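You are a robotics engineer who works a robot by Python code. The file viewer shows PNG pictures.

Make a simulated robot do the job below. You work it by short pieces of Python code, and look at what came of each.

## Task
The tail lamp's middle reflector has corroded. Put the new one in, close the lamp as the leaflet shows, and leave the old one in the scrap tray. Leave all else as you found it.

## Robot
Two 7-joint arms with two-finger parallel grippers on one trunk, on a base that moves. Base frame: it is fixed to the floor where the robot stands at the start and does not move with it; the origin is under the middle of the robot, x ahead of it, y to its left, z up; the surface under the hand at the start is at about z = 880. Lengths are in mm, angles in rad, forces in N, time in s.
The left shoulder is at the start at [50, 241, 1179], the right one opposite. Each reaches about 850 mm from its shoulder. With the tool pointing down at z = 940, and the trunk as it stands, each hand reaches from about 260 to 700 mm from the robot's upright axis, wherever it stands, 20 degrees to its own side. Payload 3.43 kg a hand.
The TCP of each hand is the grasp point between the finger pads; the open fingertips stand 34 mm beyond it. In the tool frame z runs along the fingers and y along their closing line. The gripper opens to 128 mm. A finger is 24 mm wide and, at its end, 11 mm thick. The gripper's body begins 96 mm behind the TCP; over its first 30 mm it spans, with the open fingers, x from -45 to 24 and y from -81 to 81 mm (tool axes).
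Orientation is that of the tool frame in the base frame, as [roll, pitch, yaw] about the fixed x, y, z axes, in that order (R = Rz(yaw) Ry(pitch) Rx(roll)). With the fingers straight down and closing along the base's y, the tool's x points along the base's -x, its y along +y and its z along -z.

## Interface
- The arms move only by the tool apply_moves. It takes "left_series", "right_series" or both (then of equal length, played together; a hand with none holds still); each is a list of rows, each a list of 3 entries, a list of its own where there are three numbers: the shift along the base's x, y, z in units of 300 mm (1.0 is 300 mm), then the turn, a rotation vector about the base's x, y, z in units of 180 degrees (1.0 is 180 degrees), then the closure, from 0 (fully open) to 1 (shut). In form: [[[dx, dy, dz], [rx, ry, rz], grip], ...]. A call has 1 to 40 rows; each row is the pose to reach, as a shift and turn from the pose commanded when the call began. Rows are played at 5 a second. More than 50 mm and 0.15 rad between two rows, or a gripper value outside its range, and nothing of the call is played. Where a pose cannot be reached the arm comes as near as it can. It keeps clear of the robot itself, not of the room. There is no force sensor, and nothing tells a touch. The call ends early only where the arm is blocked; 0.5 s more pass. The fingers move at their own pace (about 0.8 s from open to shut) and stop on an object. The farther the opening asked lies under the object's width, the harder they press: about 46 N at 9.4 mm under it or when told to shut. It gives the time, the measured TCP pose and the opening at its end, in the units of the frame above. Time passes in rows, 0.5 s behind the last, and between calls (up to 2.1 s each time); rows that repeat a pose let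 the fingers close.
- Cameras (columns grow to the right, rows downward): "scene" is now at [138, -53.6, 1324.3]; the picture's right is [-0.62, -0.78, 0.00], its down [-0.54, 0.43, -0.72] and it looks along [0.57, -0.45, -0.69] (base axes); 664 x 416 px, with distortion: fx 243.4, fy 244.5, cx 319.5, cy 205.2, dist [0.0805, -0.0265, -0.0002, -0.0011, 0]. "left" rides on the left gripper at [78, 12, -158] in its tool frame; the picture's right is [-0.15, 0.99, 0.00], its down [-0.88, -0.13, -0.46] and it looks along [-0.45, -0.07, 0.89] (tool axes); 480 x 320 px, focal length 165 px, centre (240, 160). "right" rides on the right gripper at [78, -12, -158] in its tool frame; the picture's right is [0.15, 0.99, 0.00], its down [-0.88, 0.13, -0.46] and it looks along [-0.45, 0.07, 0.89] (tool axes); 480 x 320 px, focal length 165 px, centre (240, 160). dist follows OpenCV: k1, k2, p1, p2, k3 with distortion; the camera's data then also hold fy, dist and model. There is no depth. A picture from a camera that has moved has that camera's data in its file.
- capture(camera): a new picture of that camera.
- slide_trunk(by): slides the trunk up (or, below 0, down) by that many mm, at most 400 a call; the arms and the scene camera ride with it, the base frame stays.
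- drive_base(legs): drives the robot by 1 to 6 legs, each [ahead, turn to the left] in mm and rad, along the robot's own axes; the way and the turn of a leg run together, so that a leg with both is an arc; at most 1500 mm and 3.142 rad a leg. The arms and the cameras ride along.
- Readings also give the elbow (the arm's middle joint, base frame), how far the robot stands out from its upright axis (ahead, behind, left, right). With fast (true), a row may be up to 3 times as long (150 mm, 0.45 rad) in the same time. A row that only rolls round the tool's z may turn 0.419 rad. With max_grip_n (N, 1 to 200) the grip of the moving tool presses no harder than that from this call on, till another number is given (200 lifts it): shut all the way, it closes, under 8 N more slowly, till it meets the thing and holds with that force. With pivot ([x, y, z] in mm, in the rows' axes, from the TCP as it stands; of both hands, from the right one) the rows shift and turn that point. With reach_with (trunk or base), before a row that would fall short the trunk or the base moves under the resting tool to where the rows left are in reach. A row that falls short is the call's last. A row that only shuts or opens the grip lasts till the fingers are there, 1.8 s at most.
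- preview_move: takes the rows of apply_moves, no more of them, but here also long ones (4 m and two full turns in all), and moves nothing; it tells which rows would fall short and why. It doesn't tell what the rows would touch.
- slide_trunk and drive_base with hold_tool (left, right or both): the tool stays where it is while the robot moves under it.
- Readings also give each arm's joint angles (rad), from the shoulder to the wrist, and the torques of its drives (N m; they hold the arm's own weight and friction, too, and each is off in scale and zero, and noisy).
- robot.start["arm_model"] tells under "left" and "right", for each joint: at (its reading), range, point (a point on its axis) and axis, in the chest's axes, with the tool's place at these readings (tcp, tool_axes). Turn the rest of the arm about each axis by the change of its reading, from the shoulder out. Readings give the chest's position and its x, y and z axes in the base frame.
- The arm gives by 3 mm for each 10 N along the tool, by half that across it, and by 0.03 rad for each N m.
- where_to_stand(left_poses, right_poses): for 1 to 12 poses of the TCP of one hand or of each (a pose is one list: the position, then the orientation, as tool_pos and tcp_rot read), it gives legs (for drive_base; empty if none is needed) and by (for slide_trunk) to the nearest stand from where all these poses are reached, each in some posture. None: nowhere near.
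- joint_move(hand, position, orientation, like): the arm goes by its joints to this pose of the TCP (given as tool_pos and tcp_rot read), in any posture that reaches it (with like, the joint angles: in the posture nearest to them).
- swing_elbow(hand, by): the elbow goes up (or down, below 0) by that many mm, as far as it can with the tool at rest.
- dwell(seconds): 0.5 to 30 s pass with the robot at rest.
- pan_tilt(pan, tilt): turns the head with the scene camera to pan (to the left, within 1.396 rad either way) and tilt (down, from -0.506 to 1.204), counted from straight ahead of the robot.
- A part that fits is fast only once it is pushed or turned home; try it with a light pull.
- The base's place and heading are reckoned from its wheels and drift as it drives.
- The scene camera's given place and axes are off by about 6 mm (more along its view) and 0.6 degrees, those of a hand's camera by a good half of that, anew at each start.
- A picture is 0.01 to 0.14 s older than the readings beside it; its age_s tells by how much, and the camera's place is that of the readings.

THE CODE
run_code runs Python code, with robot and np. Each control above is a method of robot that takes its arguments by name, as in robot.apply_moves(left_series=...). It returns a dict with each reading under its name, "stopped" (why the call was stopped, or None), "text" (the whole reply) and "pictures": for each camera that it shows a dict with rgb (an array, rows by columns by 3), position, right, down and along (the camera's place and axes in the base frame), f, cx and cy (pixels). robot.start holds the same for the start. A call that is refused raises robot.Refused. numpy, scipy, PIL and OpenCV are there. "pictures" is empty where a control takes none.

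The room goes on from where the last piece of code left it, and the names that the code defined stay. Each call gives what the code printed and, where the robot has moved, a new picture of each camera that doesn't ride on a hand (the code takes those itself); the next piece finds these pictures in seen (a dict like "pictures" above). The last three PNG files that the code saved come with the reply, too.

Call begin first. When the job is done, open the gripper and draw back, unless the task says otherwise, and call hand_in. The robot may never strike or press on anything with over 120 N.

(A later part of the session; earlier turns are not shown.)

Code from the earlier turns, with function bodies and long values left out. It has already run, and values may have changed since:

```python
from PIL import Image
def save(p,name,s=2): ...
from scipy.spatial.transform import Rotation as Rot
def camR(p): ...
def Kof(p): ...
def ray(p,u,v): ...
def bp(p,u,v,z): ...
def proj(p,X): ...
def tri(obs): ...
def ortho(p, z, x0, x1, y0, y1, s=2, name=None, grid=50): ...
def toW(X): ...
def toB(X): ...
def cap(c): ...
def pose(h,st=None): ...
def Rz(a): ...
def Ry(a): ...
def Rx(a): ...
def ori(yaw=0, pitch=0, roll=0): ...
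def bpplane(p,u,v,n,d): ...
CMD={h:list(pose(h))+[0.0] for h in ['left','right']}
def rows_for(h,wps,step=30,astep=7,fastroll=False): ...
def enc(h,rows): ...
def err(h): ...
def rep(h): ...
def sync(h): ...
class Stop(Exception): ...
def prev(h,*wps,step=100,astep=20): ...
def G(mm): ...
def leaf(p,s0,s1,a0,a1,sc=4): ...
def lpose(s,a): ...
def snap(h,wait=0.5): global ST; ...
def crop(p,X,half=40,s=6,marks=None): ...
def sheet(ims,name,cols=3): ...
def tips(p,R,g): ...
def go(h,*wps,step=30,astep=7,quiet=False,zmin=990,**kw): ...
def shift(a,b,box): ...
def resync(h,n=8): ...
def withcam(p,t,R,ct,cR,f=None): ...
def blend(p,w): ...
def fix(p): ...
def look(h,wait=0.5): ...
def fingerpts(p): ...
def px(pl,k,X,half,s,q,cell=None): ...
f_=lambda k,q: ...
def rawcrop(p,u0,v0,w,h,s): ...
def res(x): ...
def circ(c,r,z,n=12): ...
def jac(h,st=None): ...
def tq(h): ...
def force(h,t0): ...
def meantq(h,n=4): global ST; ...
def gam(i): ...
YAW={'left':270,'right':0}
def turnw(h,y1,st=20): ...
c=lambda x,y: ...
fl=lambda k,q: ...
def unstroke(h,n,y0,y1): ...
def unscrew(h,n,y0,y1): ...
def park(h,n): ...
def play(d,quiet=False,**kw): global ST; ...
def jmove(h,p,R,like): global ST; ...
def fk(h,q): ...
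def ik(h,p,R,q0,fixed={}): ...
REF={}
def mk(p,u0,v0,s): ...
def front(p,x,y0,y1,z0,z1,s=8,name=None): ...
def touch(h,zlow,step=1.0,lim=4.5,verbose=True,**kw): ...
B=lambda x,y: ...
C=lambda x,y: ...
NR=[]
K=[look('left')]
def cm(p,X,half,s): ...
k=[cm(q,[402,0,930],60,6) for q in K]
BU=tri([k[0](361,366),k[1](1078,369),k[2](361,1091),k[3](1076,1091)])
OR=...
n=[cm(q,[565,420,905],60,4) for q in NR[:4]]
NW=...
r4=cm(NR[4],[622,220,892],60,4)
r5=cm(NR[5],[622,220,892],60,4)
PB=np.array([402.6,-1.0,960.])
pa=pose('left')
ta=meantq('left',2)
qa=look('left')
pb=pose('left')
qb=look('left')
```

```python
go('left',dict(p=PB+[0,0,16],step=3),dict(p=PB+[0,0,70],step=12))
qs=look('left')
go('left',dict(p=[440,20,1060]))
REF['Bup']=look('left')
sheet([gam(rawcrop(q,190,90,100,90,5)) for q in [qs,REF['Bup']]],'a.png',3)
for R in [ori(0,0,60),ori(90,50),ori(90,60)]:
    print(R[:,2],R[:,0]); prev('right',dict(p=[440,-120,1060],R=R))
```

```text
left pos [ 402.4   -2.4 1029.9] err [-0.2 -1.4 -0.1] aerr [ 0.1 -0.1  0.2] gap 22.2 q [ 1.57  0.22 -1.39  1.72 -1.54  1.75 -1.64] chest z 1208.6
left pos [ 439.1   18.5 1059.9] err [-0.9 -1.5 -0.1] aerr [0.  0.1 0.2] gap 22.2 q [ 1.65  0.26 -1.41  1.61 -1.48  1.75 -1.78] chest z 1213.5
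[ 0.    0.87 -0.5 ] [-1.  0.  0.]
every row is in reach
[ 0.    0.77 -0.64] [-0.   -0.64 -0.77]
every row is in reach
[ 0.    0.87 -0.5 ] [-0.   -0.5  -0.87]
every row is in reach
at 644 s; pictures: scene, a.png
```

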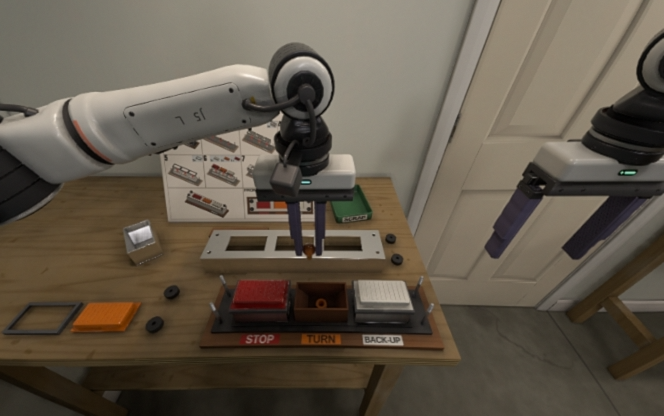

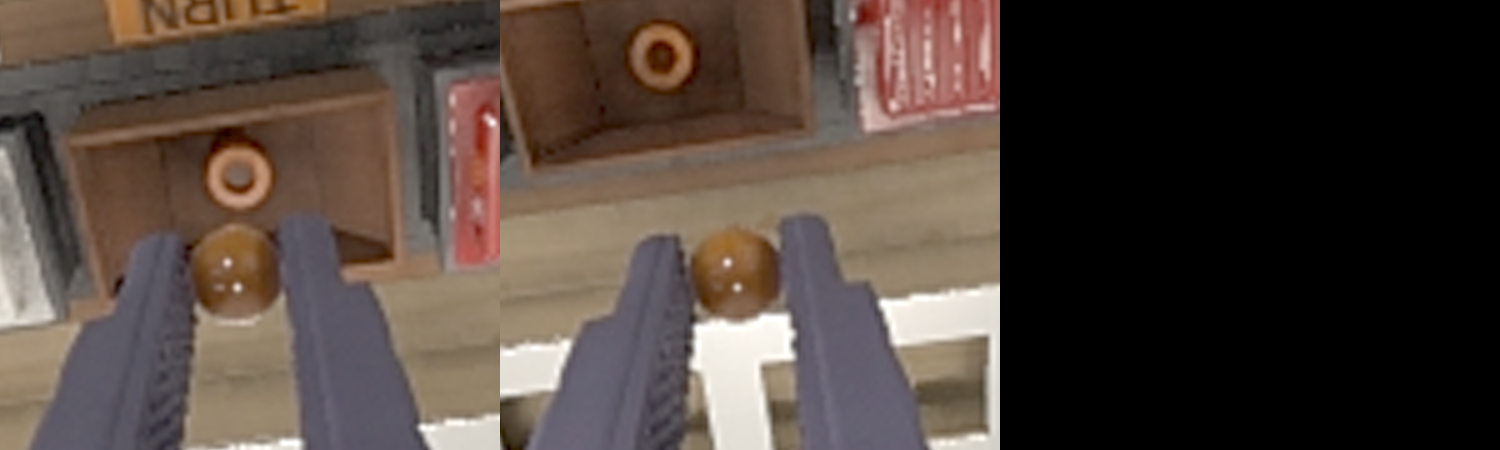

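```python
def intool(p,u,v,zt):
    t,R=p['T']; X=bpplane(p,u,v,R[:,2],(t+R[:,2]*zt)@R[:,2]); return R.T@(X-t)
print('globe in tool',intool(REF['Bup'],236.6,144.4,27),intool(REF['Bg'],237.2,145,27))
print('socket',tri([mk(qs,190,90,5)(239,177),mk(REF['Bup'],190,90,5)(161,56)]))
PR=np.array([619.3,217.8])
go('left',dict(p=[540,150,1040]),dict(p=[*PR,1010]),dict(p=[*PR,975],step=15),zmin=935); RK=[look('left')]
go('left',*turnw('left',45,10),zmin=935); RK.append(look('left'))
go('left',*turnw('left',90,10),zmin=935); RK.append(look('left'))
sheet([gam(crop(q,[*PR,892],25,10,circ(PR,5.5,891))) for q in RK],'a.png',3)
s=cap('scene'); Image.fromarray(gam(crop(s,[*PR,920],40,10))).save('b.png')
```

```text
globe in tool [ 1.02 -0.23 27.  ] [ 0.17  0.35 27.  ]
socket (array([402.05,  -1.13, 917.92]), [array([-0.1,  0. ]), array([ 0.1, -0. ])])
left pos [620.5 219.  974.6] err [ 1.2  1.2 -0.4] aerr [0.  0.1 0.2] gap 22.2 q [ 1.52  0.4  -1.48  0.92 -1.65  1.6  -2.63] chest z 1213.4
left pos [620.4 219.1 974.9] err [ 1.1  1.3 -0.1] aerr [-0.1  0.   0.1] gap 22.2 q [ 1.52  0.4  -1.46  0.92 -1.66  1.61 -1.85] chest z 1213.4
left pos [619.  217.6 975.2] err [-0.3 -0.2  0.2] aerr [-0.1  0.1  0.4] gap 22.2 q [ 1.52  0.4  -1.45  0.91 -1.67  1.62 -1.06] chest z 1213.4
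at 651 s; pictures: scene, a.png, b.png
```

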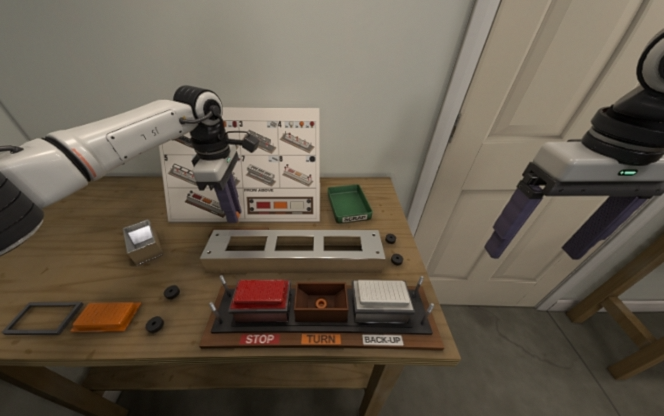

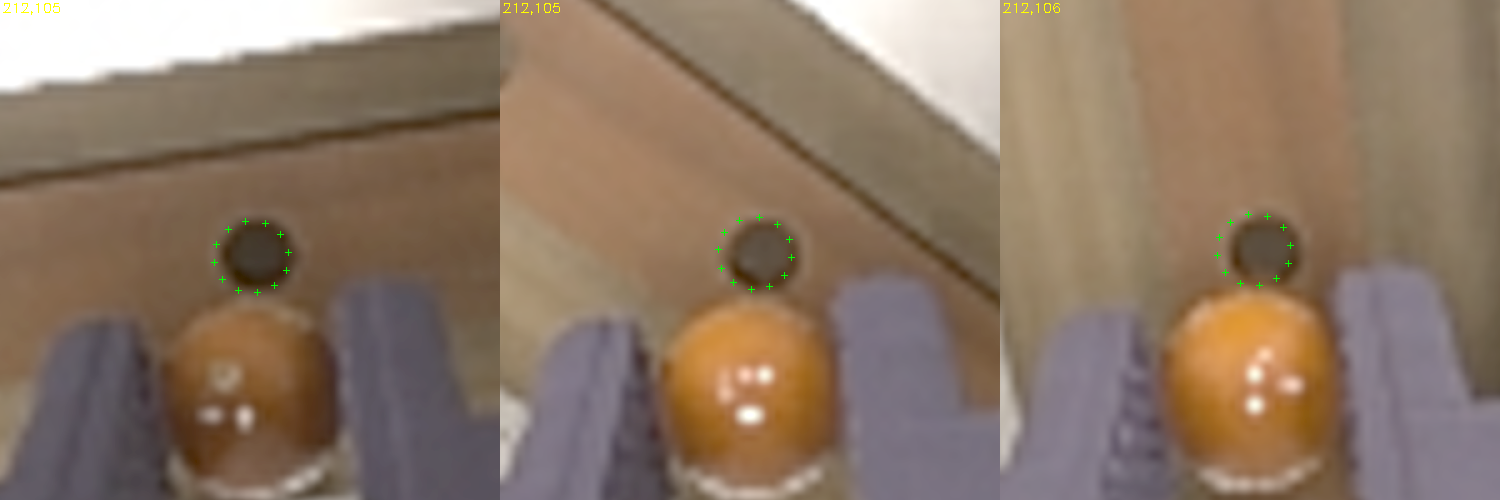

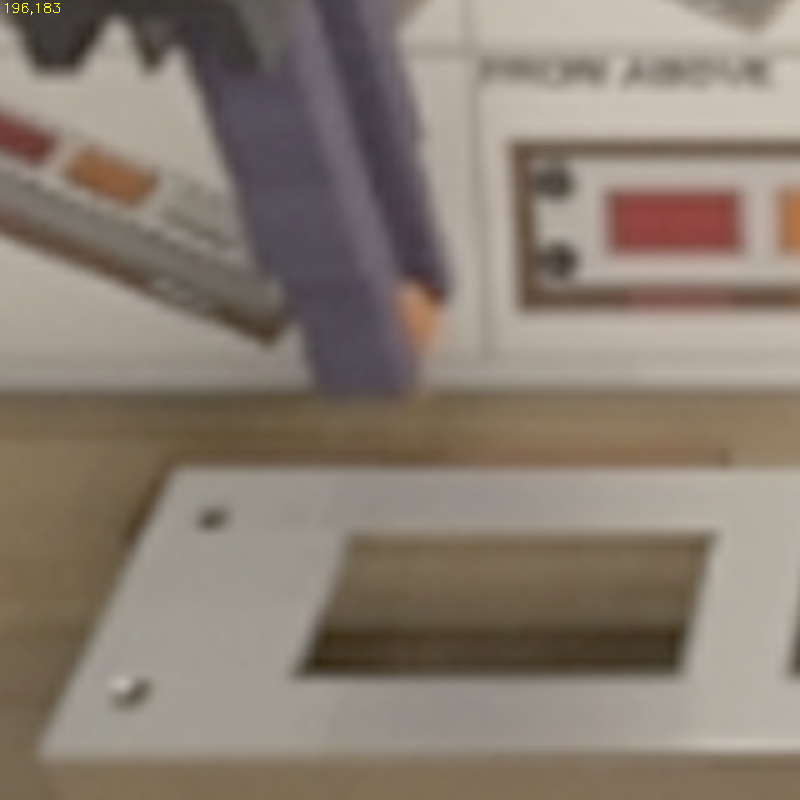

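```python
print('socket in tool',intool(qs,237.4,125.0,112))
hs=[cm(RK[0],[*PR,892],25,10)(258,255),cm(RK[1],[*PR,892],25,10)(764,254),cm(RK[2],[*PR,892],25,10)(1266,249)]
print(tri(hs))
for z in [889,891,893]:
    print(z,[intool(*h_,975-z)[:2] for h_ in hs],[bp(*h_,z)[:2] for h_ in hs])
print([intool(*cm(RK[i],[*PR,892],25,10)(*uv),27) for i,uv in enumerate([(251,395),(750,395),(1251,385)])])
```

```text
socket in tool [  0.39   0.56 112.  ]
(array([618.17, 218.47, 891.94]), [array([-0.4, -0.4]), array([-0.1, -0.2]), array([-0.4,  0.6])])
889 [array([-0.03,  0.44]), array([-0.01,  1.35]), array([-0.82,  1.53])] [array([619.76, 218.76]), array([619.04, 219.35]), array([617.53, 218.55])]
891 [array([0.58, 0.53]), array([0.6 , 1.44]), array([-0.2 ,  1.61])] [array([619.15, 218.85]), array([618.55, 218.98]), array([617.44, 217.93])]
893 [array([1.2 , 0.63]), array([1.22, 1.52]), array([0.42, 1.7 ])] [array([618.53, 218.94]), array([618.05, 218.62]), array([617.36, 217.31])]
[array([ 1.45, -0.1 , 27.  ]), array([ 1.47, -0.22, 27.  ]), array([ 1.45, -0.1 , 27.  ])]
at 651 s; pictures: none, as the robot has not moved
```

```python
PR=np.array([618.0,218.5])
go('left',dict(p=[*PR,975]),dict(p=[*PR,947],step=7),zmin=910)
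zc=touch('left',926,lim=3.5); print(zc)
q=look('left'); sheet([gam(rawcrop(q_,190,90,100,90,5)) for q_ in [RK[2],q]],'a.png',3)
```

```text
left pos [618.  219.4 946.2] err [ 0.   0.9 -0.8] aerr [-0.   0.1  0.3] gap 22.2 q [ 1.47  0.41 -1.46  0.92 -1.68  1.57 -1.06] chest z 1213.4
touch [(946.0, 946.4, -0.3), (945.0, 944.4, -0.7), (944.0, 942.9, -1.2), (943.0, 942.1, -1.0), (942.0, 942.0, -0.2), (941.0, 941.8, -1.0), (940.0, 939.7, -1.2), (939.0, 939.6, -1.1), (938.0, 939.2, -1.0), (937.0, 936.8, -1.2), (936.0, 935.9, -1.0), (935.0, 934.9, -0.6), (934.0, 934.8, 0.1), (933.0, 933.2, -3.3), (932.0, 933.2, -5.4)]
933.6550835631593
at 660 s; pictures: scene, a.png
```

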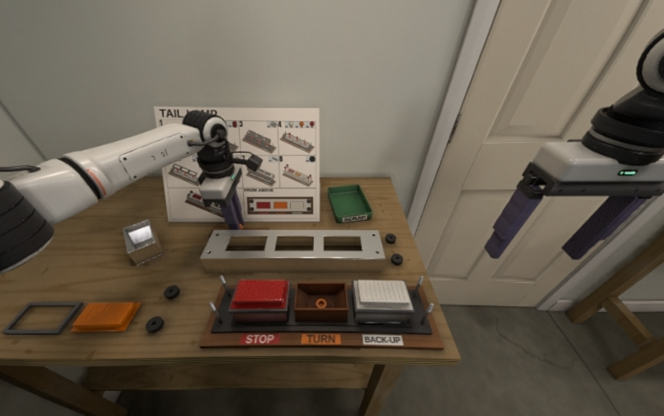

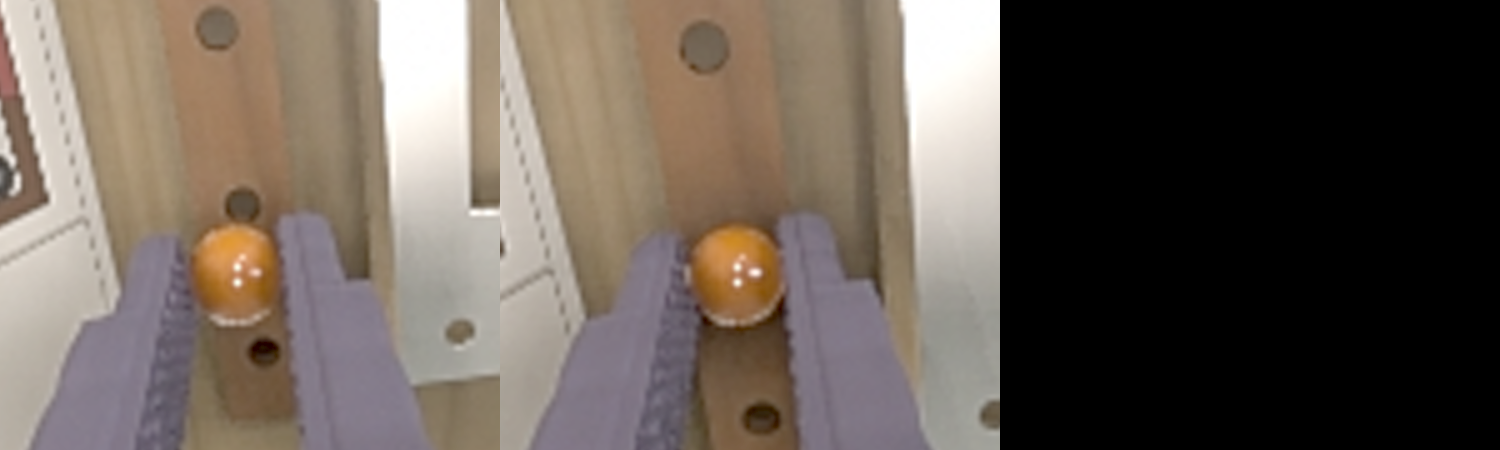

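```python
ZR=933.5
go('left',dict(p=[*PR,ZR]),zmin=895); REF['Bp']=look('left')
go('left',dict(g=G(34)),dict(n=3),zmin=895); REF['Bp2']=look('left')
go('left',dict(d=[0,0,25],step=8),zmin=895); q=look('left')
sheet([gam(rawcrop(q_,190,90,100,90,5)) for q_ in [REF['Bp'],REF['Bp2'],q]],'a.png',3)
go('left',dict(p=[*PR,1030]),dict(p=[500,200,1060]),dict(p=[430,300,1080]))
# right hand looks at the scrap tray
prev('right',dict(p=[600,-200,1060],R=ori(0)),dict(p=[700,-100,1040]))
prev('right',dict(p=[402,-1,1040],R=ori(90)),dict(p=[720,-95,1040]),dict(p=[720,-95,940]))
prev('right',dict(p=[402,-1,1040],R=ori(90)),dict(p=[720,-95,1040],R=ori(5)),dict(p=[720,-95,940]))
```

```text
left pos [617.3 218.3 933.2] err [-0.7 -0.2 -0.3] aerr [-0.   0.   0.3] gap 22.2 q [ 1.45  0.4  -1.47  0.91 -1.69  1.54 -1.06] chest z 1213.4
left pos [617.7 218.7 933.2] err [-0.3  0.2 -0.3] aerr [-0.   0.   0.3] gap 34.5 q [ 1.45  0.4  -1.47  0.91 -1.69  1.54 -1.06] chest z 1213.4
left pos [618.6 218.8 957.7] err [ 0.6  0.3 -0.8] aerr [-0.   0.   0.3] gap 34.5 q [ 1.49  0.41 -1.46  0.93 -1.68  1.59 -1.05] chest z 1213.4
left pos [ 430.2  300.1 1078.5] err [ 0.2  0.1 -1.5] aerr [-0.1 -0.1  0.3] gap 34.5 q [ 1.61  1.05 -1.29  1.88 -1.45  1.86 -0.72] chest z 1213.4
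right hand would fall short: row 5 (row 5: the arm is stretched; short by 66.0 mm and 0.0 rad; no clear posture reaches the last pose from here; it does with the base 100.0 mm ahead and 0.0 to the left; it does with the tool turned by [-0.436, -0.279, 0.0] rad about the base axes; with reach_with the robot looks for a place from which the rows are in reach)
right hand would fall short: row 9, 10 (row 9: the arm is stretched; short by 85.0 mm and 0.0 rad; no clear posture reaches the last pose from here; it does with the base 200.0 mm ahead and 0.0 to the left; with reach_with the robot looks for a place from which the rows are in reach)
right hand would fall short: row 9, 10, 11 (row 9: joint 4 at its end (1 is at the shoulder); short by 19.0 mm and 0.087 rad; no clear posture reaches the last pose from here; it does with the base 200.0 mm ahead and 0.0 to the left; it does with the tool turned by [-0.524, 0.07, 0.0] rad about the base axes; with reach_with the robot looks for a place from which the rows are in reach)
at 667 s; pictures: scene, a.png
```

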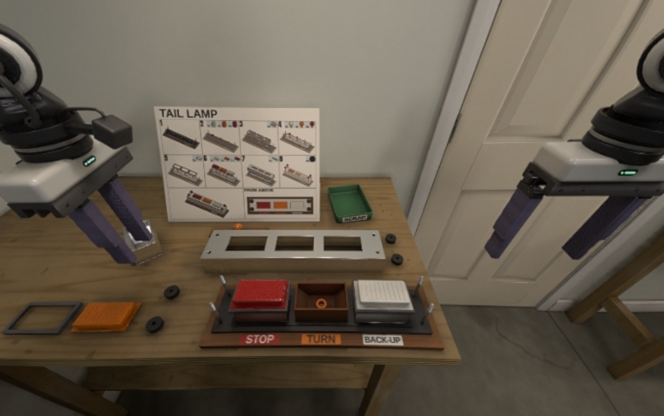

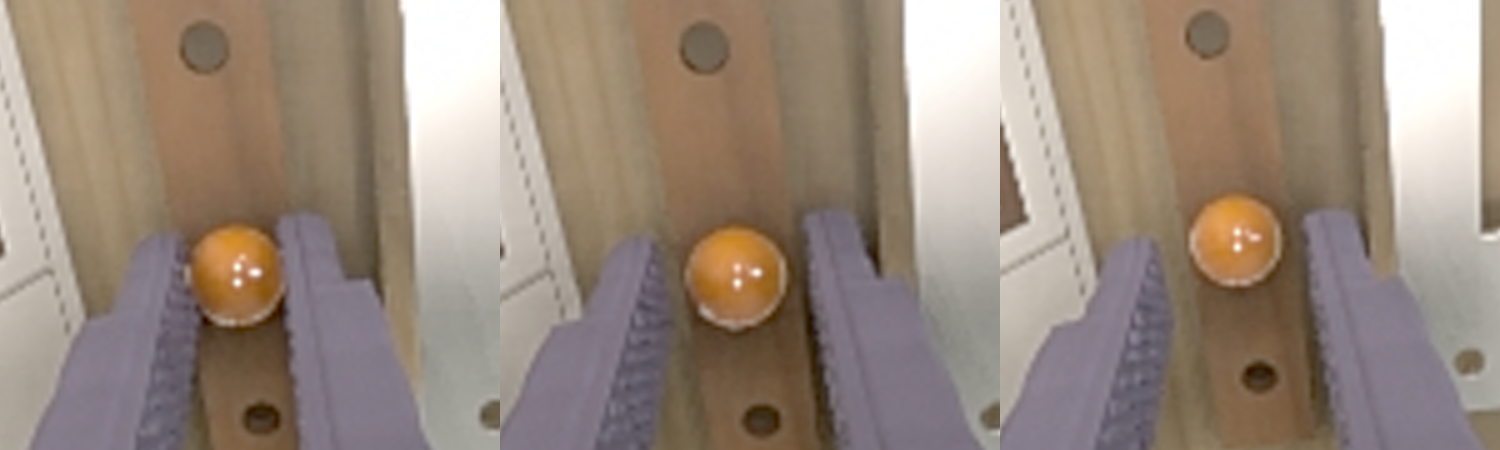

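```python
go('right',dict(p=[560,-200,1070],R=ori(0,15),g=G(70)),dict(p=[700,-95,1040],R=ori(0,30))); YAW['right']=0
TR=[look('right')]
go('right',dict(p=[720,-160,1030])); TR.append(look('right'))
ortho(TR[0],883,620,860,-220,20,3,'a.png',grid=20); ortho(TR[1],883,620,860,-220,20,3,'b.png',grid=20)
save(TR[0],'c.png',2)
prev('right',dict(p=[735,-95,1000]),dict(p=[735,-95,930]))
prev('right',dict(p=[560,-120,1060],R=ori(45,30)),dict(p=[402,-16,1040],R=ori(90,30)),dict(p=[402,-16,950]))
```

```text
right pos [ 699.5  -96.1 1040.9] err [-0.5 -1.1  0.9] aerr [-0.3  0.4 -0.4] gap 69.9 q [ 1.63  0.24 -1.57  1.03  1.23 -1.26  0.85] chest z 1214.4
right pos [ 720.3 -160.  1030.1] err [0.3 0.  0.1] aerr [-0.1  0.4 -0.2] gap 69.9 q [ 1.59  0.34 -1.55  1.    1.24 -1.2   0.71] chest z 1219.5
every row is in reach
every row is in reach
at 672 s; pictures: scene, a.png, b.png, c.png
```

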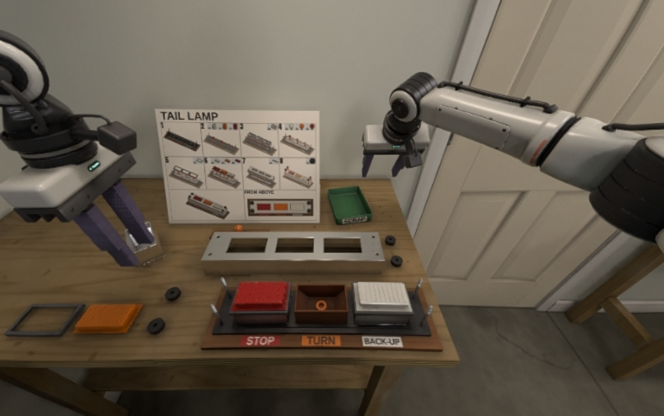

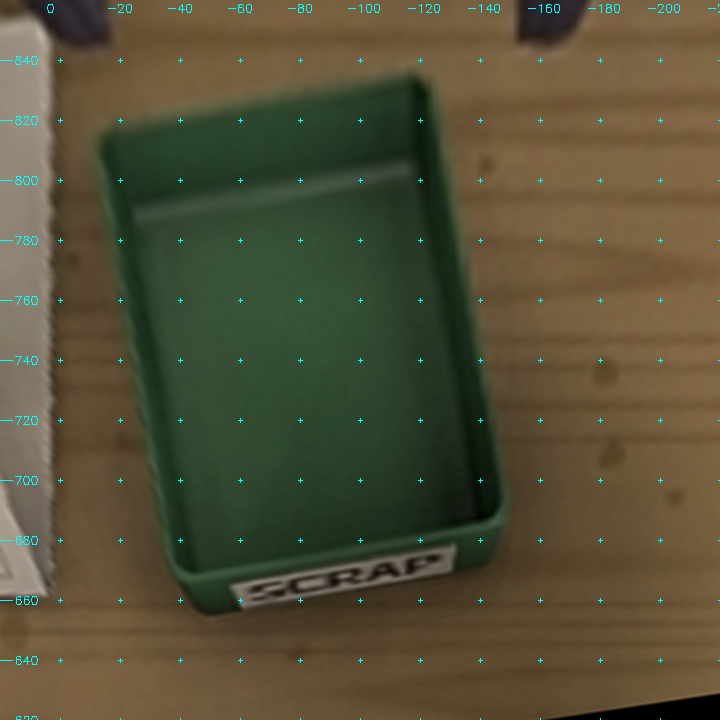

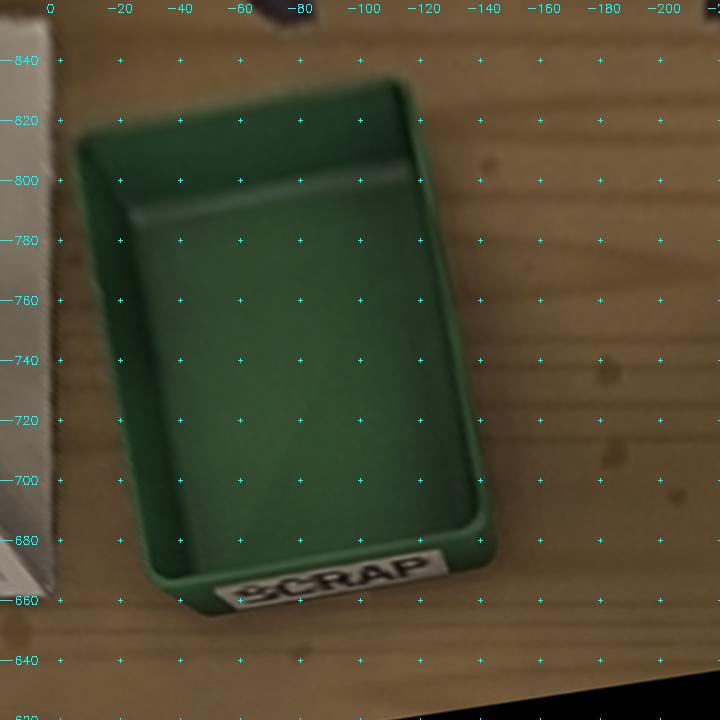

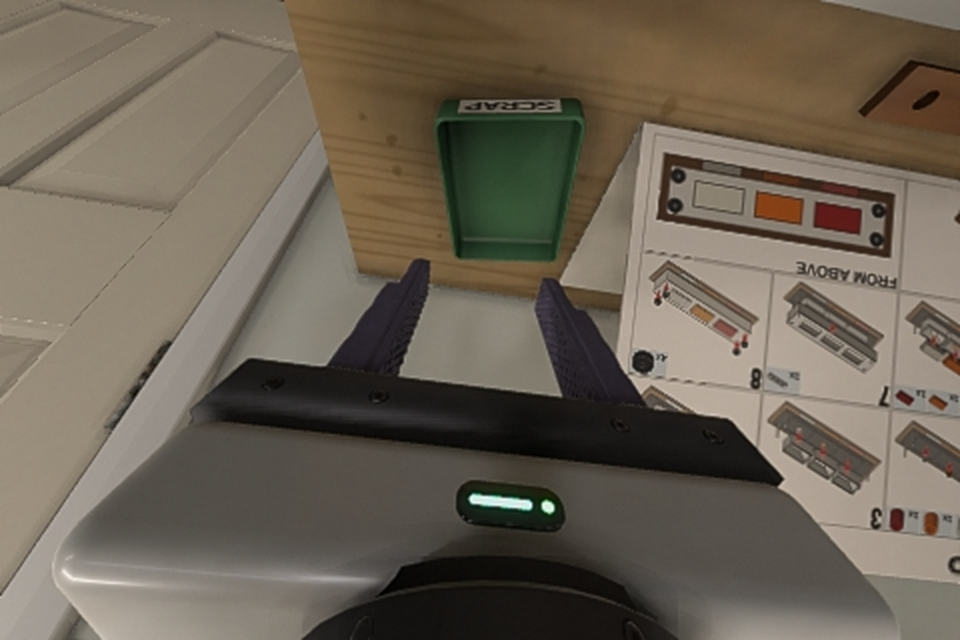

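```python
PO=np.array([402.2,-9,949.]); RO=ori(89.8,30)
go('right',dict(p=[560,-120,1060],R=ori(45,30)),dict(p=[402.2,-9,1040],R=RO,g=G(68)),dict(n=1))
go('right',dict(p=PO+[0,0,50],step=15),zmin=950); q0=look('right')
go('right',dict(p=PO,step=8),dict(n=1),zmin=910)
pa=pose('right'); ta=meantq('right',2); qa=look('right')
go('right',dict(g=1),dict(n=4),max_grip_n=25,zmin=910)
pb=pose('right'); print('shift',pb[0]-pa[0],np.degrees(Rot.from_matrix(pb[1]@pa[1].T).as_rotvec()),force('right',ta))
for dz in [1,2,3,4,5]:
    go('right',dict(p=PO+[0,0,dz]),step=2); F=force('right',ta); print('  F',F)
    if F[2]>10: break
qb=look('right')
sheet([gam(rawcrop(q,180,40,120,150,4)) for q in [q0,qa,qb]],'a.png',3)
```

```text
right pos [ 402.3   -9.2 1041.1] err [ 0.1 -0.2  1.1] aerr [-0.3 -0.1 -0.2] gap 67.5 q [ 1.46  0.64 -1.35  1.99  1.66 -1.24 -0.23] chest z 1219.5
right pos [ 402.8  -10.8 1000. ] err [ 0.6 -1.8  1. ] aerr [-0.2 -0.1 -0.3] gap 67.5 q [ 1.46  0.65 -1.48  2.    1.62 -1.13 -0.25] chest z 1216.3
right pos [401.7  -9.  951.3] err [-0.5 -0.   2.3] aerr [-0.3 -0.1 -0.4] gap 67.5 q [ 1.36  0.65 -1.53  1.97  1.52 -1.05 -0.28] chest z 1216.3
right pos [401.6  -9.  951.5] err [-0.6 -0.   2.5] aerr [-0.3  0.  -0.2] gap 53.4 q [ 1.36  0.65 -1.53  1.97  1.52 -1.06 -0.28] chest z 1216.3
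shift [-0.1  -0.02  0.2 ] [0.   0.11 0.23] [ 0.47  0.28 -0.63]
right pos [403.3  -9.5 950.2] err [ 1.1 -0.5  0.2] aerr [-0.3  0.  -0.3] gap 53.4 q [ 1.36  0.65 -1.53  1.97  1.52 -1.06 -0.28] chest z 1216.3
  F [0.13 0.87 0.56]
right pos [403.5  -8.3 952.2] err [1.3 0.7 1.2] aerr [-0.3  0.  -0.2] gap 53.4 q [ 1.36  0.65 -1.53  1.97  1.52 -1.06 -0.28] chest z 1216.3
  F [-0.57 -0.35  1.42]
right pos [402.4 -10.2 952.1] err [ 0.2 -1.2  0.1] aerr [-0.3  0.  -0.3] gap 53.4 q [ 1.36  0.65 -1.52  1.97  1.53 -1.06 -0.28] chest z 1216.3
  F [0.3  0.42 0.52]
right pos [403.3 -10.3 953.2] err [ 1.1 -1.3  0.2] aerr [-0.3  0.  -0.2] gap 53.4 q [ 1.37  0.65 -1.52  1.97  1.53 -1.06 -0.28] chest z 1216.3
  F [-0.31 -0.12  1.36]
right pos [403.5  -9.1 955.1] err [ 1.3 -0.1  1.1] aerr [-0.3  0.  -0.2] gap 53.4 q [ 1.37  0.65 -1.52  1.97  1.53 -1.06 -0.28] chest z 1216.3
  F [0.16 0.04 0.71]
at 685 s; pictures: scene, a.png
```

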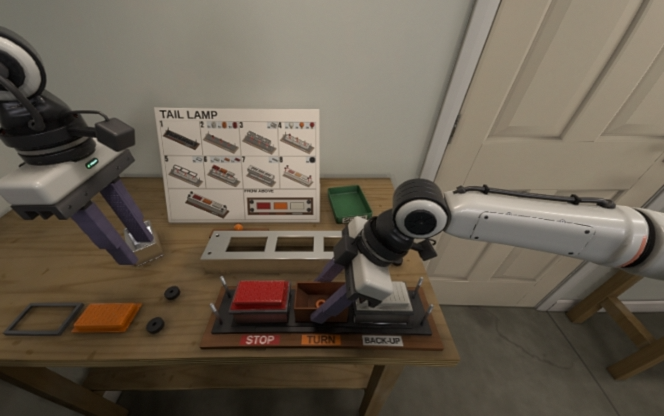

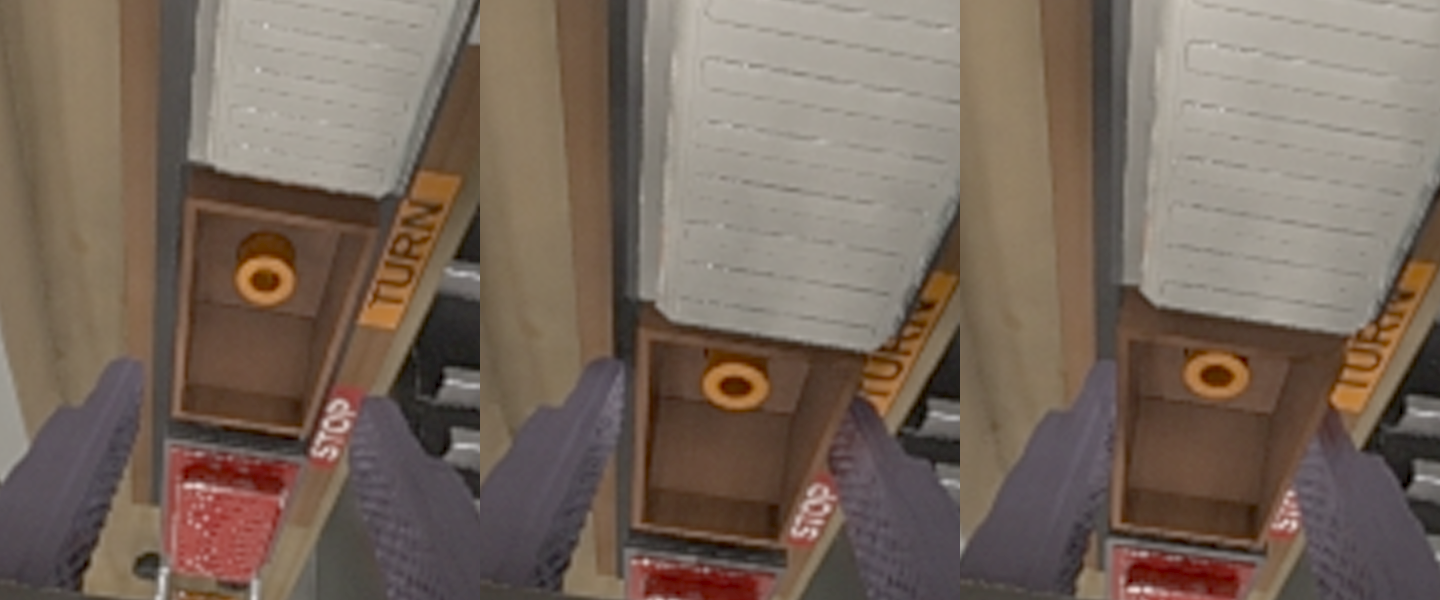

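```python
go('right',dict(p=PO+[0,0,22],step=3),dict(p=PO+[0,0,70],step=7),dict(p=PO+[0,0,105],step=15))
q0=look('right')
RT=ori(10.5,30); PT=np.array([729.5,-83,0])-Rz(10.5)@np.array([8,0,0])
wps=[dict(p=[520,-90,1054],R=ori(50,30)),dict(p=[640,-100,1040],R=RT),dict(p=[PT[0],PT[1],1010])]
prev('right',*wps,dict(p=[PT[0],PT[1],930]))
go('right',*wps,step=20,zmin=965); q1=look('right')
go('right',dict(p=[PT[0],PT[1],965],step=12),zmin=920); q2=look('right')
sheet([gam(rawcrop(q,150,30,180,160,3)) for q in [q0,q1,q2]],'a.png',3)
```

```text
right pos [ 402.8   -7.2 1056.5] err [0.6 1.8 2.5] aerr [-0.3  0.  -0.2] gap 53.4 q [ 1.53  0.64 -1.39  1.98  1.72 -1.23 -0.23] chest z 1219.4
every row is in reach
right pos [ 722.6  -85.4 1009.9] err [ 1.  -1.  -0.1] aerr [-0.3  0.1  0. ] gap 53.4 q [ 1.5   0.2  -1.44  0.9   1.18 -1.17  0.56] chest z 1220.8
right pos [722.6 -84.2 966. ] err [0.9 0.2 1. ] aerr [-0.2  0.   0.1] gap 53.4 q [ 1.45  0.19 -1.53  0.87  1.19 -1.06  0.58] chest z 1226.8
at 696 s; pictures: scene, a.png
```

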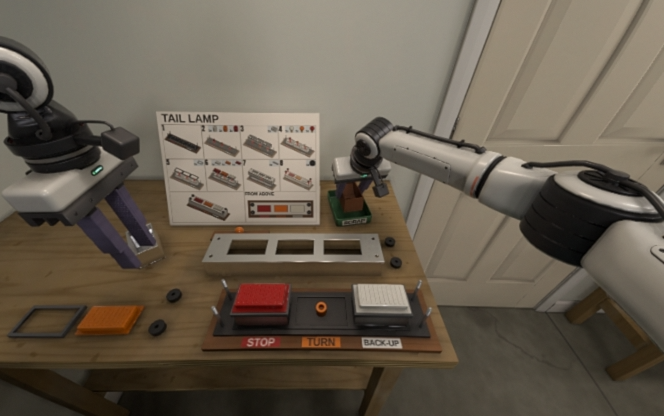

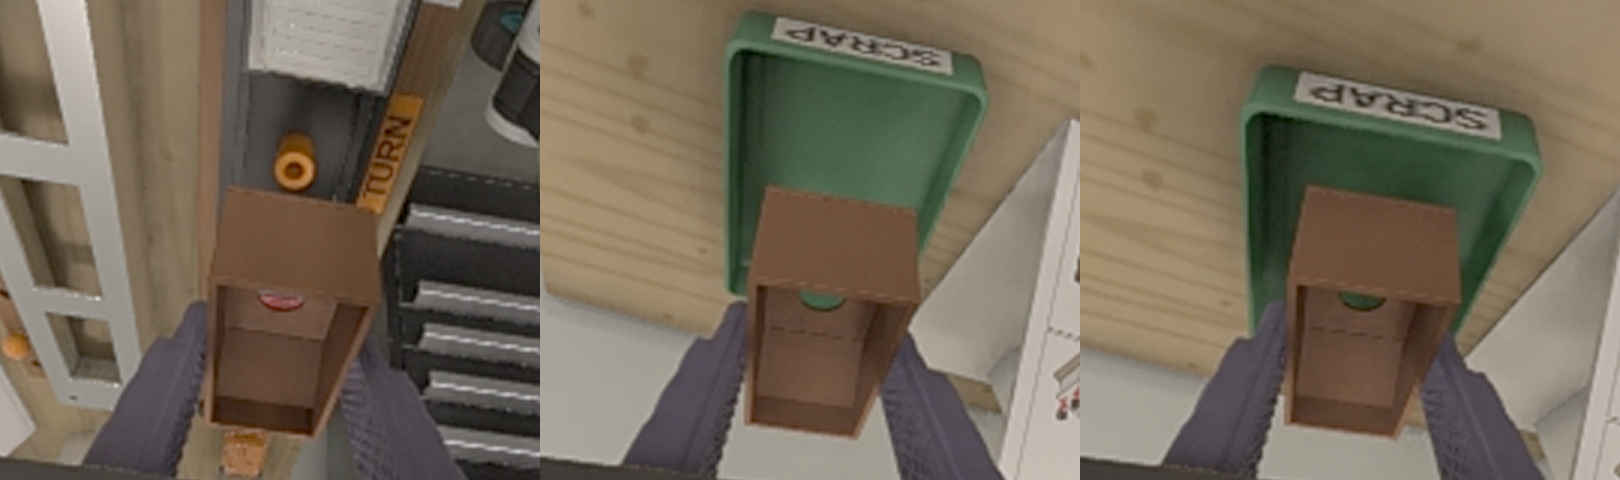

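```python
go('right',dict(p=[PT[0],PT[1],940],step=8),zmin=895)
zc=touch('right',924); print(zc)
go('right',dict(p=[PT[0],PT[1],zc-0.2]),dict(g=G(63)),dict(n=3),zmin=885)
go('right',dict(d=[0,0,45],step=9),dict(d=[-20,0,50]),zmin=885); q=look('right'); save(q,'a.png',2)
go('right',dict(p=[560,-220,1070],R=ori(0,10)),dict(p=[420,-330,1080],R=ori(0))); YAW['right']=0
```

```text
right pos [722.5 -85.  939.8] err [ 0.9 -0.6 -0.2] aerr [-0.2  0.   0.1] gap 53.4 q [ 1.41  0.18 -1.53  0.84  1.17 -1.02  0.58] chest z 1226.8
touch [(939.0, 939.3, 0.2), (938.0, 938.8, 1.2), (937.0, 938.7, -0.4), (936.0, 935.9, 0.9), (935.0, 935.9, -0.4), (934.0, 935.0, 0.6), (933.0, 935.3, 0.9), (932.0, 935.0, -1.9), (931.0, 934.9, -3.9), (930.0, 934.9, -5.2)]
932.0580415262999
right pos [721.8 -84.9 932.9] err [ 0.2 -0.4  1. ] aerr [-0.2  0.3 -0.1] gap 63.1 q [ 1.4   0.17 -1.53  0.83  1.16 -1.01  0.57] chest z 1226.8
right pos [ 702.6  -84.9 1027.7] err [ 0.9 -0.5  0.8] aerr [-0.2  0.3 -0.1] gap 63.1 q [ 1.53  0.26 -1.46  1.05  1.18 -1.21  0.64] chest z 1226.8
right pos [ 420.3 -330.4 1080.3] err [ 0.3 -0.4  0.3] aerr [ 0.3 -0.1  0.1] gap 63.1 q [ 1.55  1.15 -1.25  1.9   1.66 -1.86  0.77] chest z 1226.8
at 708 s; pictures: scene, a.png
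```

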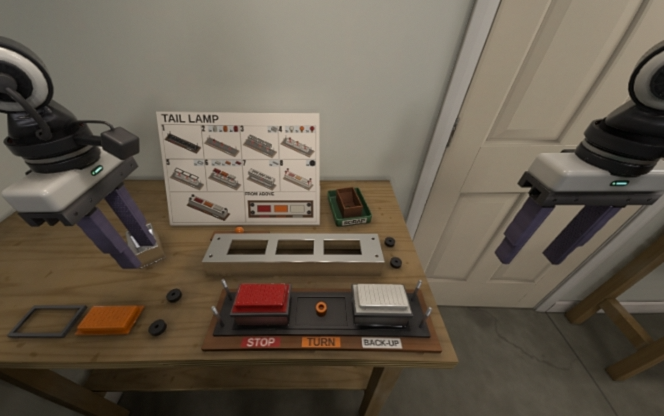

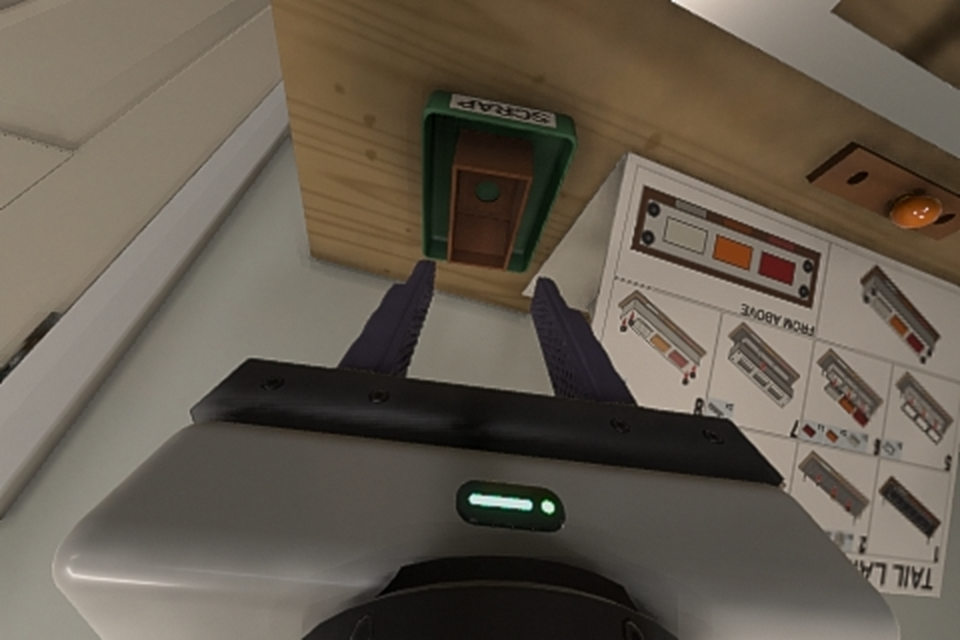

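```python
go('left',dict(p=[402.4,100,1050],R=ori(89.8),g=G(68)),dict(p=[402.4,60,1010]),zmin=975); YAW['left']=89.8
E=[look('left')]
go('left',dict(p=[402.4,-1,1010]),zmin=975); E.append(look('left'))
go('left',dict(p=[402.4,-1,975],step=12),zmin=935); E.append(look('left'))
ims=[gam(ortho(q,903,350,455,-70,70,5,None,grid=10)) for q in E]
sheet(ims+[gam(crop(E[2],[402,0,905],52,5))],'a.png',2)
go('left',dict(p=[402.4,-1,1040]))
```

```text
left pos [ 402.3   59.7 1010.9] err [-0.1 -0.3  0.9] aerr [0.2 0.1 0.2] gap 68.0 q [ 1.51  0.42 -1.43  1.87 -1.59  1.7  -0.13] chest z 1222.1
left pos [ 401.4   -1.2 1009.5] err [-1.  -0.2 -0.5] aerr [0.2 0.1 0.2] gap 68.0 q [ 1.52  0.23 -1.44  1.73 -1.6   1.7  -0.07] chest z 1222.1
left pos [402.7  -1.4 974. ] err [ 0.3 -0.4 -1. ] aerr [0.2 0.1 0.1] gap 68.0 q [ 1.46  0.24 -1.49  1.74 -1.66  1.65 -0.08] chest z 1222.1
left pos [ 402.7   -0.9 1040.6] err [0.3 0.1 0.6] aerr [0.1 0.  0.1] gap 68.0 q [ 1.57  0.22 -1.4   1.72 -1.55  1.74 -0.08] chest z 1222.0
at 715 s; pictures: scene, a.png
```

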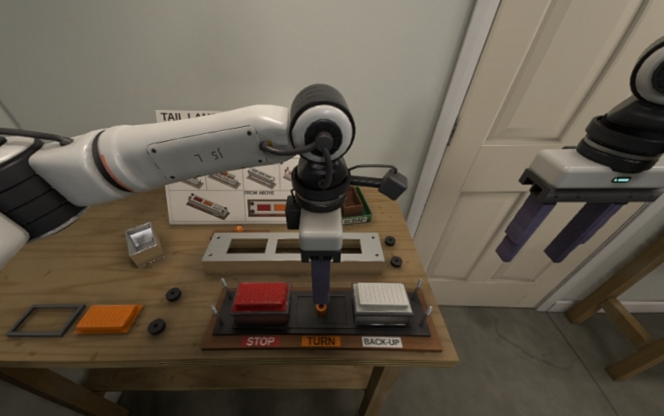

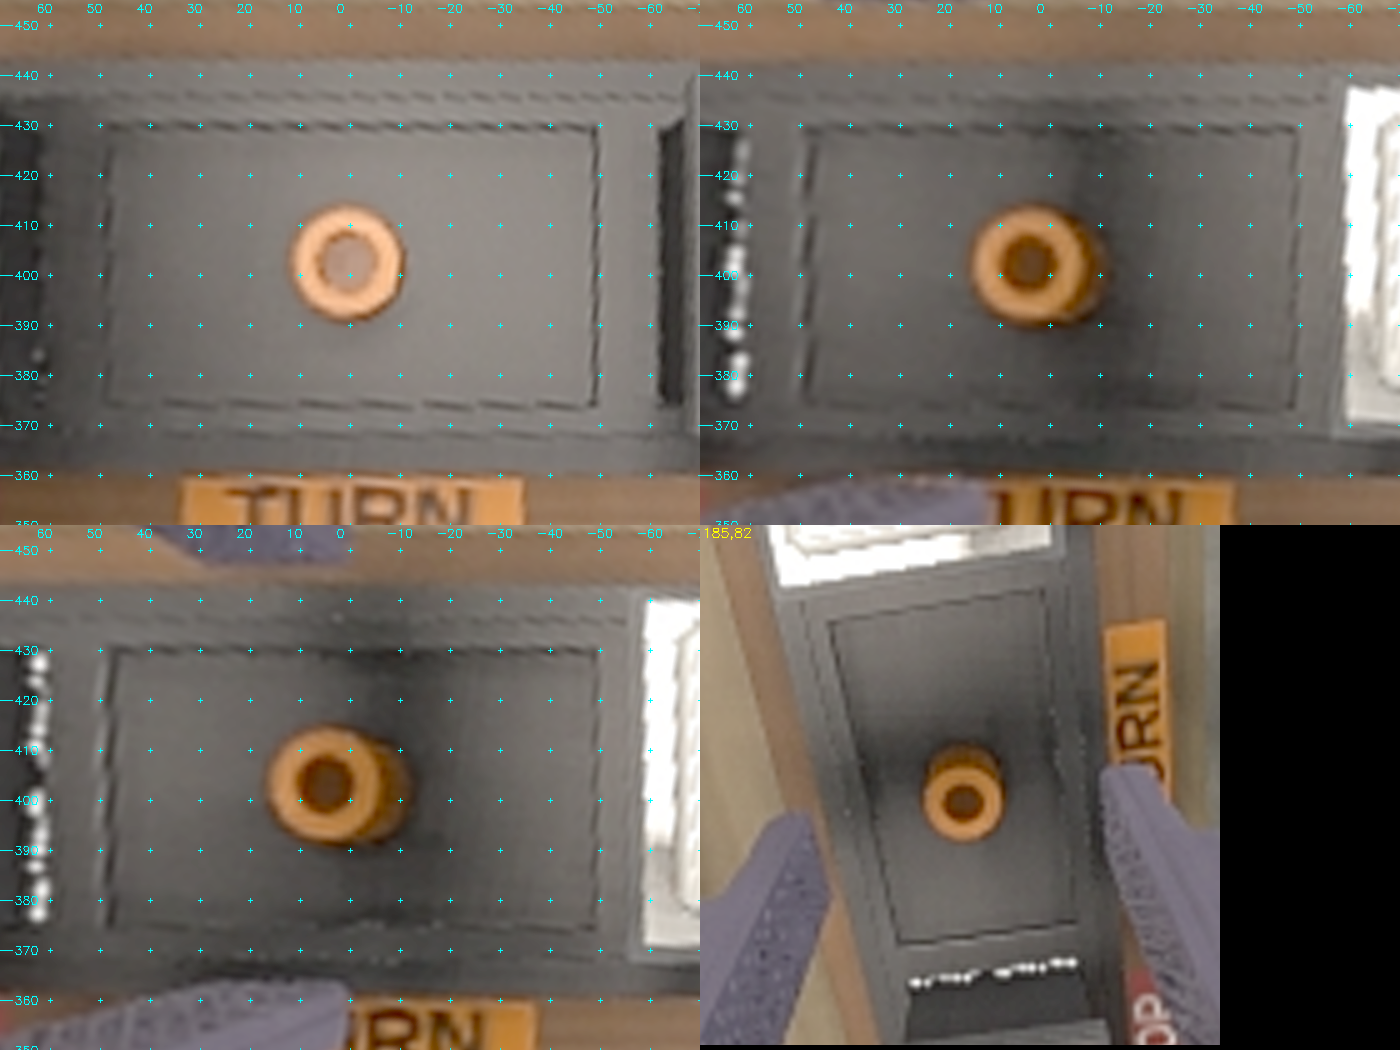

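```python
PN=np.array([575.3,434.0,935.]); RN=ori(36.3)
go('left',dict(p=[450,250,1050]),dict(p=[*PN[:2],1020],R=RN),dict(p=[*PN[:2],975],step=15),zmin=935); YAW['left']=36.3
def rect(c,L,W,yaw,z):
    return np.array([np.r_[c[:2]+(Rz(yaw)@np.array([a*L/2,b*W/2,0]))[:2],z] for a,b in [(1,1),(1,-1),(-1,-1),(-1,1)]])
q0=look('left')
go('left',dict(p=PN,step=8),dict(n=1),zmin=898)
pa=pose('left'); ta=meantq('left',2); qa=look('left')
go('left',dict(g=1),dict(n=4),max_grip_n=25,zmin=898)
pb=pose('left'); print('shift',pb[0]-pa[0],np.degrees(Rot.from_matrix(pb[1]@pa[1].T).as_rotvec()),force('left',ta))
qb=look('left')
sheet([crop(q,[*PN[:2],920],62,4,rect(PN,95.5,53.4,36.3,927.3)) for q in [q0,qa,qb]],'a.png',3)
```

```text
left pos [575.8 433.6 974.3] err [ 0.5 -0.4 -0.7] aerr [ 0.3 -0.1  0.6] gap 68.0 q [ 1.44  0.84 -1.38  1.   -1.7   1.61 -2.34] chest z 1225.3
STOPPED None
clock: 721.4
left_tool_pos: [1032.0, -448.7, 958.5]
left_tcp_rot: [3.112, 0.023, 1.998]
left_finger_gap: 68.4
left_joint angles: [1.415, 0.815, -1.393, 0.984, -1.728, 1.574, -2.346]
left_joint torques: [-4.39, 0.58, -4.25, -1.79, 1.34, -1.36, -0.03]
left_elbow: [1114.9, -164.2, 1194.6]
right_tool_pos: [318.1, -134.1, 1080.3]
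right_tcp_rot: [3.138, 0.002, 1.361]
right_finger_gap: 63.1
right_joint angles: [1.548, 1.147, -1.25, 1.901, 1.663, -1.857, 0.766]
right_joint torques: [8.1, -0.17, 5.8, 0.09, 0.03, 0.02, -0.21]
right_elbow: [183.5, 115.5, 1227.7]
left joints allow a turn about the tool's z of: [0.524, -5.411]
trunk travel left (down, up): [-397.0, 4.0]
robot x, y, heading: [730.9, 200.1, -1.781]
stands out: [629.0, 280.0, 513.0, 586.0]
chest position: [727.0, 203.6, 1225.3]
chest axes: [[-0.2086, -0.978, 0.0038], [0.978, -0.2086, 0.0034], [-0.0025, 0.0044, 1.0]]
head pan, tilt: [0.002, 0.7]
left pos [576.1 432.  958.5] err [ 0.8 -2.  23.5] aerr [ 2.1 -0.1  0.2] gap 68.4 q [ 1.42  0.82 -1.39  0.98 -1.73  1.57 -2.35] chest z 1225.3
Traceback (most recent call last):
  File "code66", line 7, in <module>
    go('left',dict(p=PN,step=8),dict(n=1),zmin=898)
    ~~^^^^^^^^^^^^^^^^^^^^^^^^^^^^^^^^^^^^^^^^^^^^^
  File "code12", line 10, in go
    return play({h:rows},quiet=quiet,**kw)
  File "code34", line 15, in play
    raise Stop(r['stopped'])
Stop: None
at 721 s; pictures: scene
```

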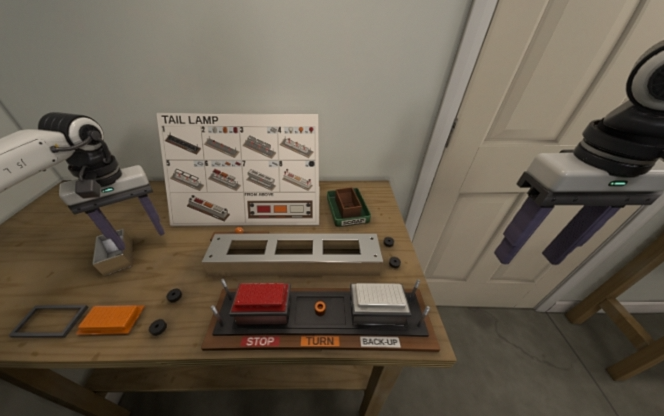

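```python
CMD['left'][0]=PN.copy(); CMD['left'][1]=RN.copy()
qx=look('left',0); print(force('left',np.array([14.5,0.5,3.7,0.6,0,0,-0.1])))
go('left',dict(p=PN+[0,0,26],step=13),dict(p=PN+[0,0,60],step=10),zmin=890)
qy=look('left')
sheet([crop(q,[*PN[:2],920],80,3,rect(PN,95.5,53.4,36.3,927.3)) for q in [q0,qx,qy]],'a.png',3)
save(qy,'b.png',2)
```

```text
[  3.16   1.95 -36.89]
left pos [574.2 434.3 994.7] err [-1.1  0.3 -0.3] aerr [-0.1 -0.2  0.2] gap 68.4 q [ 1.48  0.85 -1.36  1.01 -1.7   1.65 -2.35] chest z 1225.3
at 723 s; pictures: scene, a.png, b.png
```

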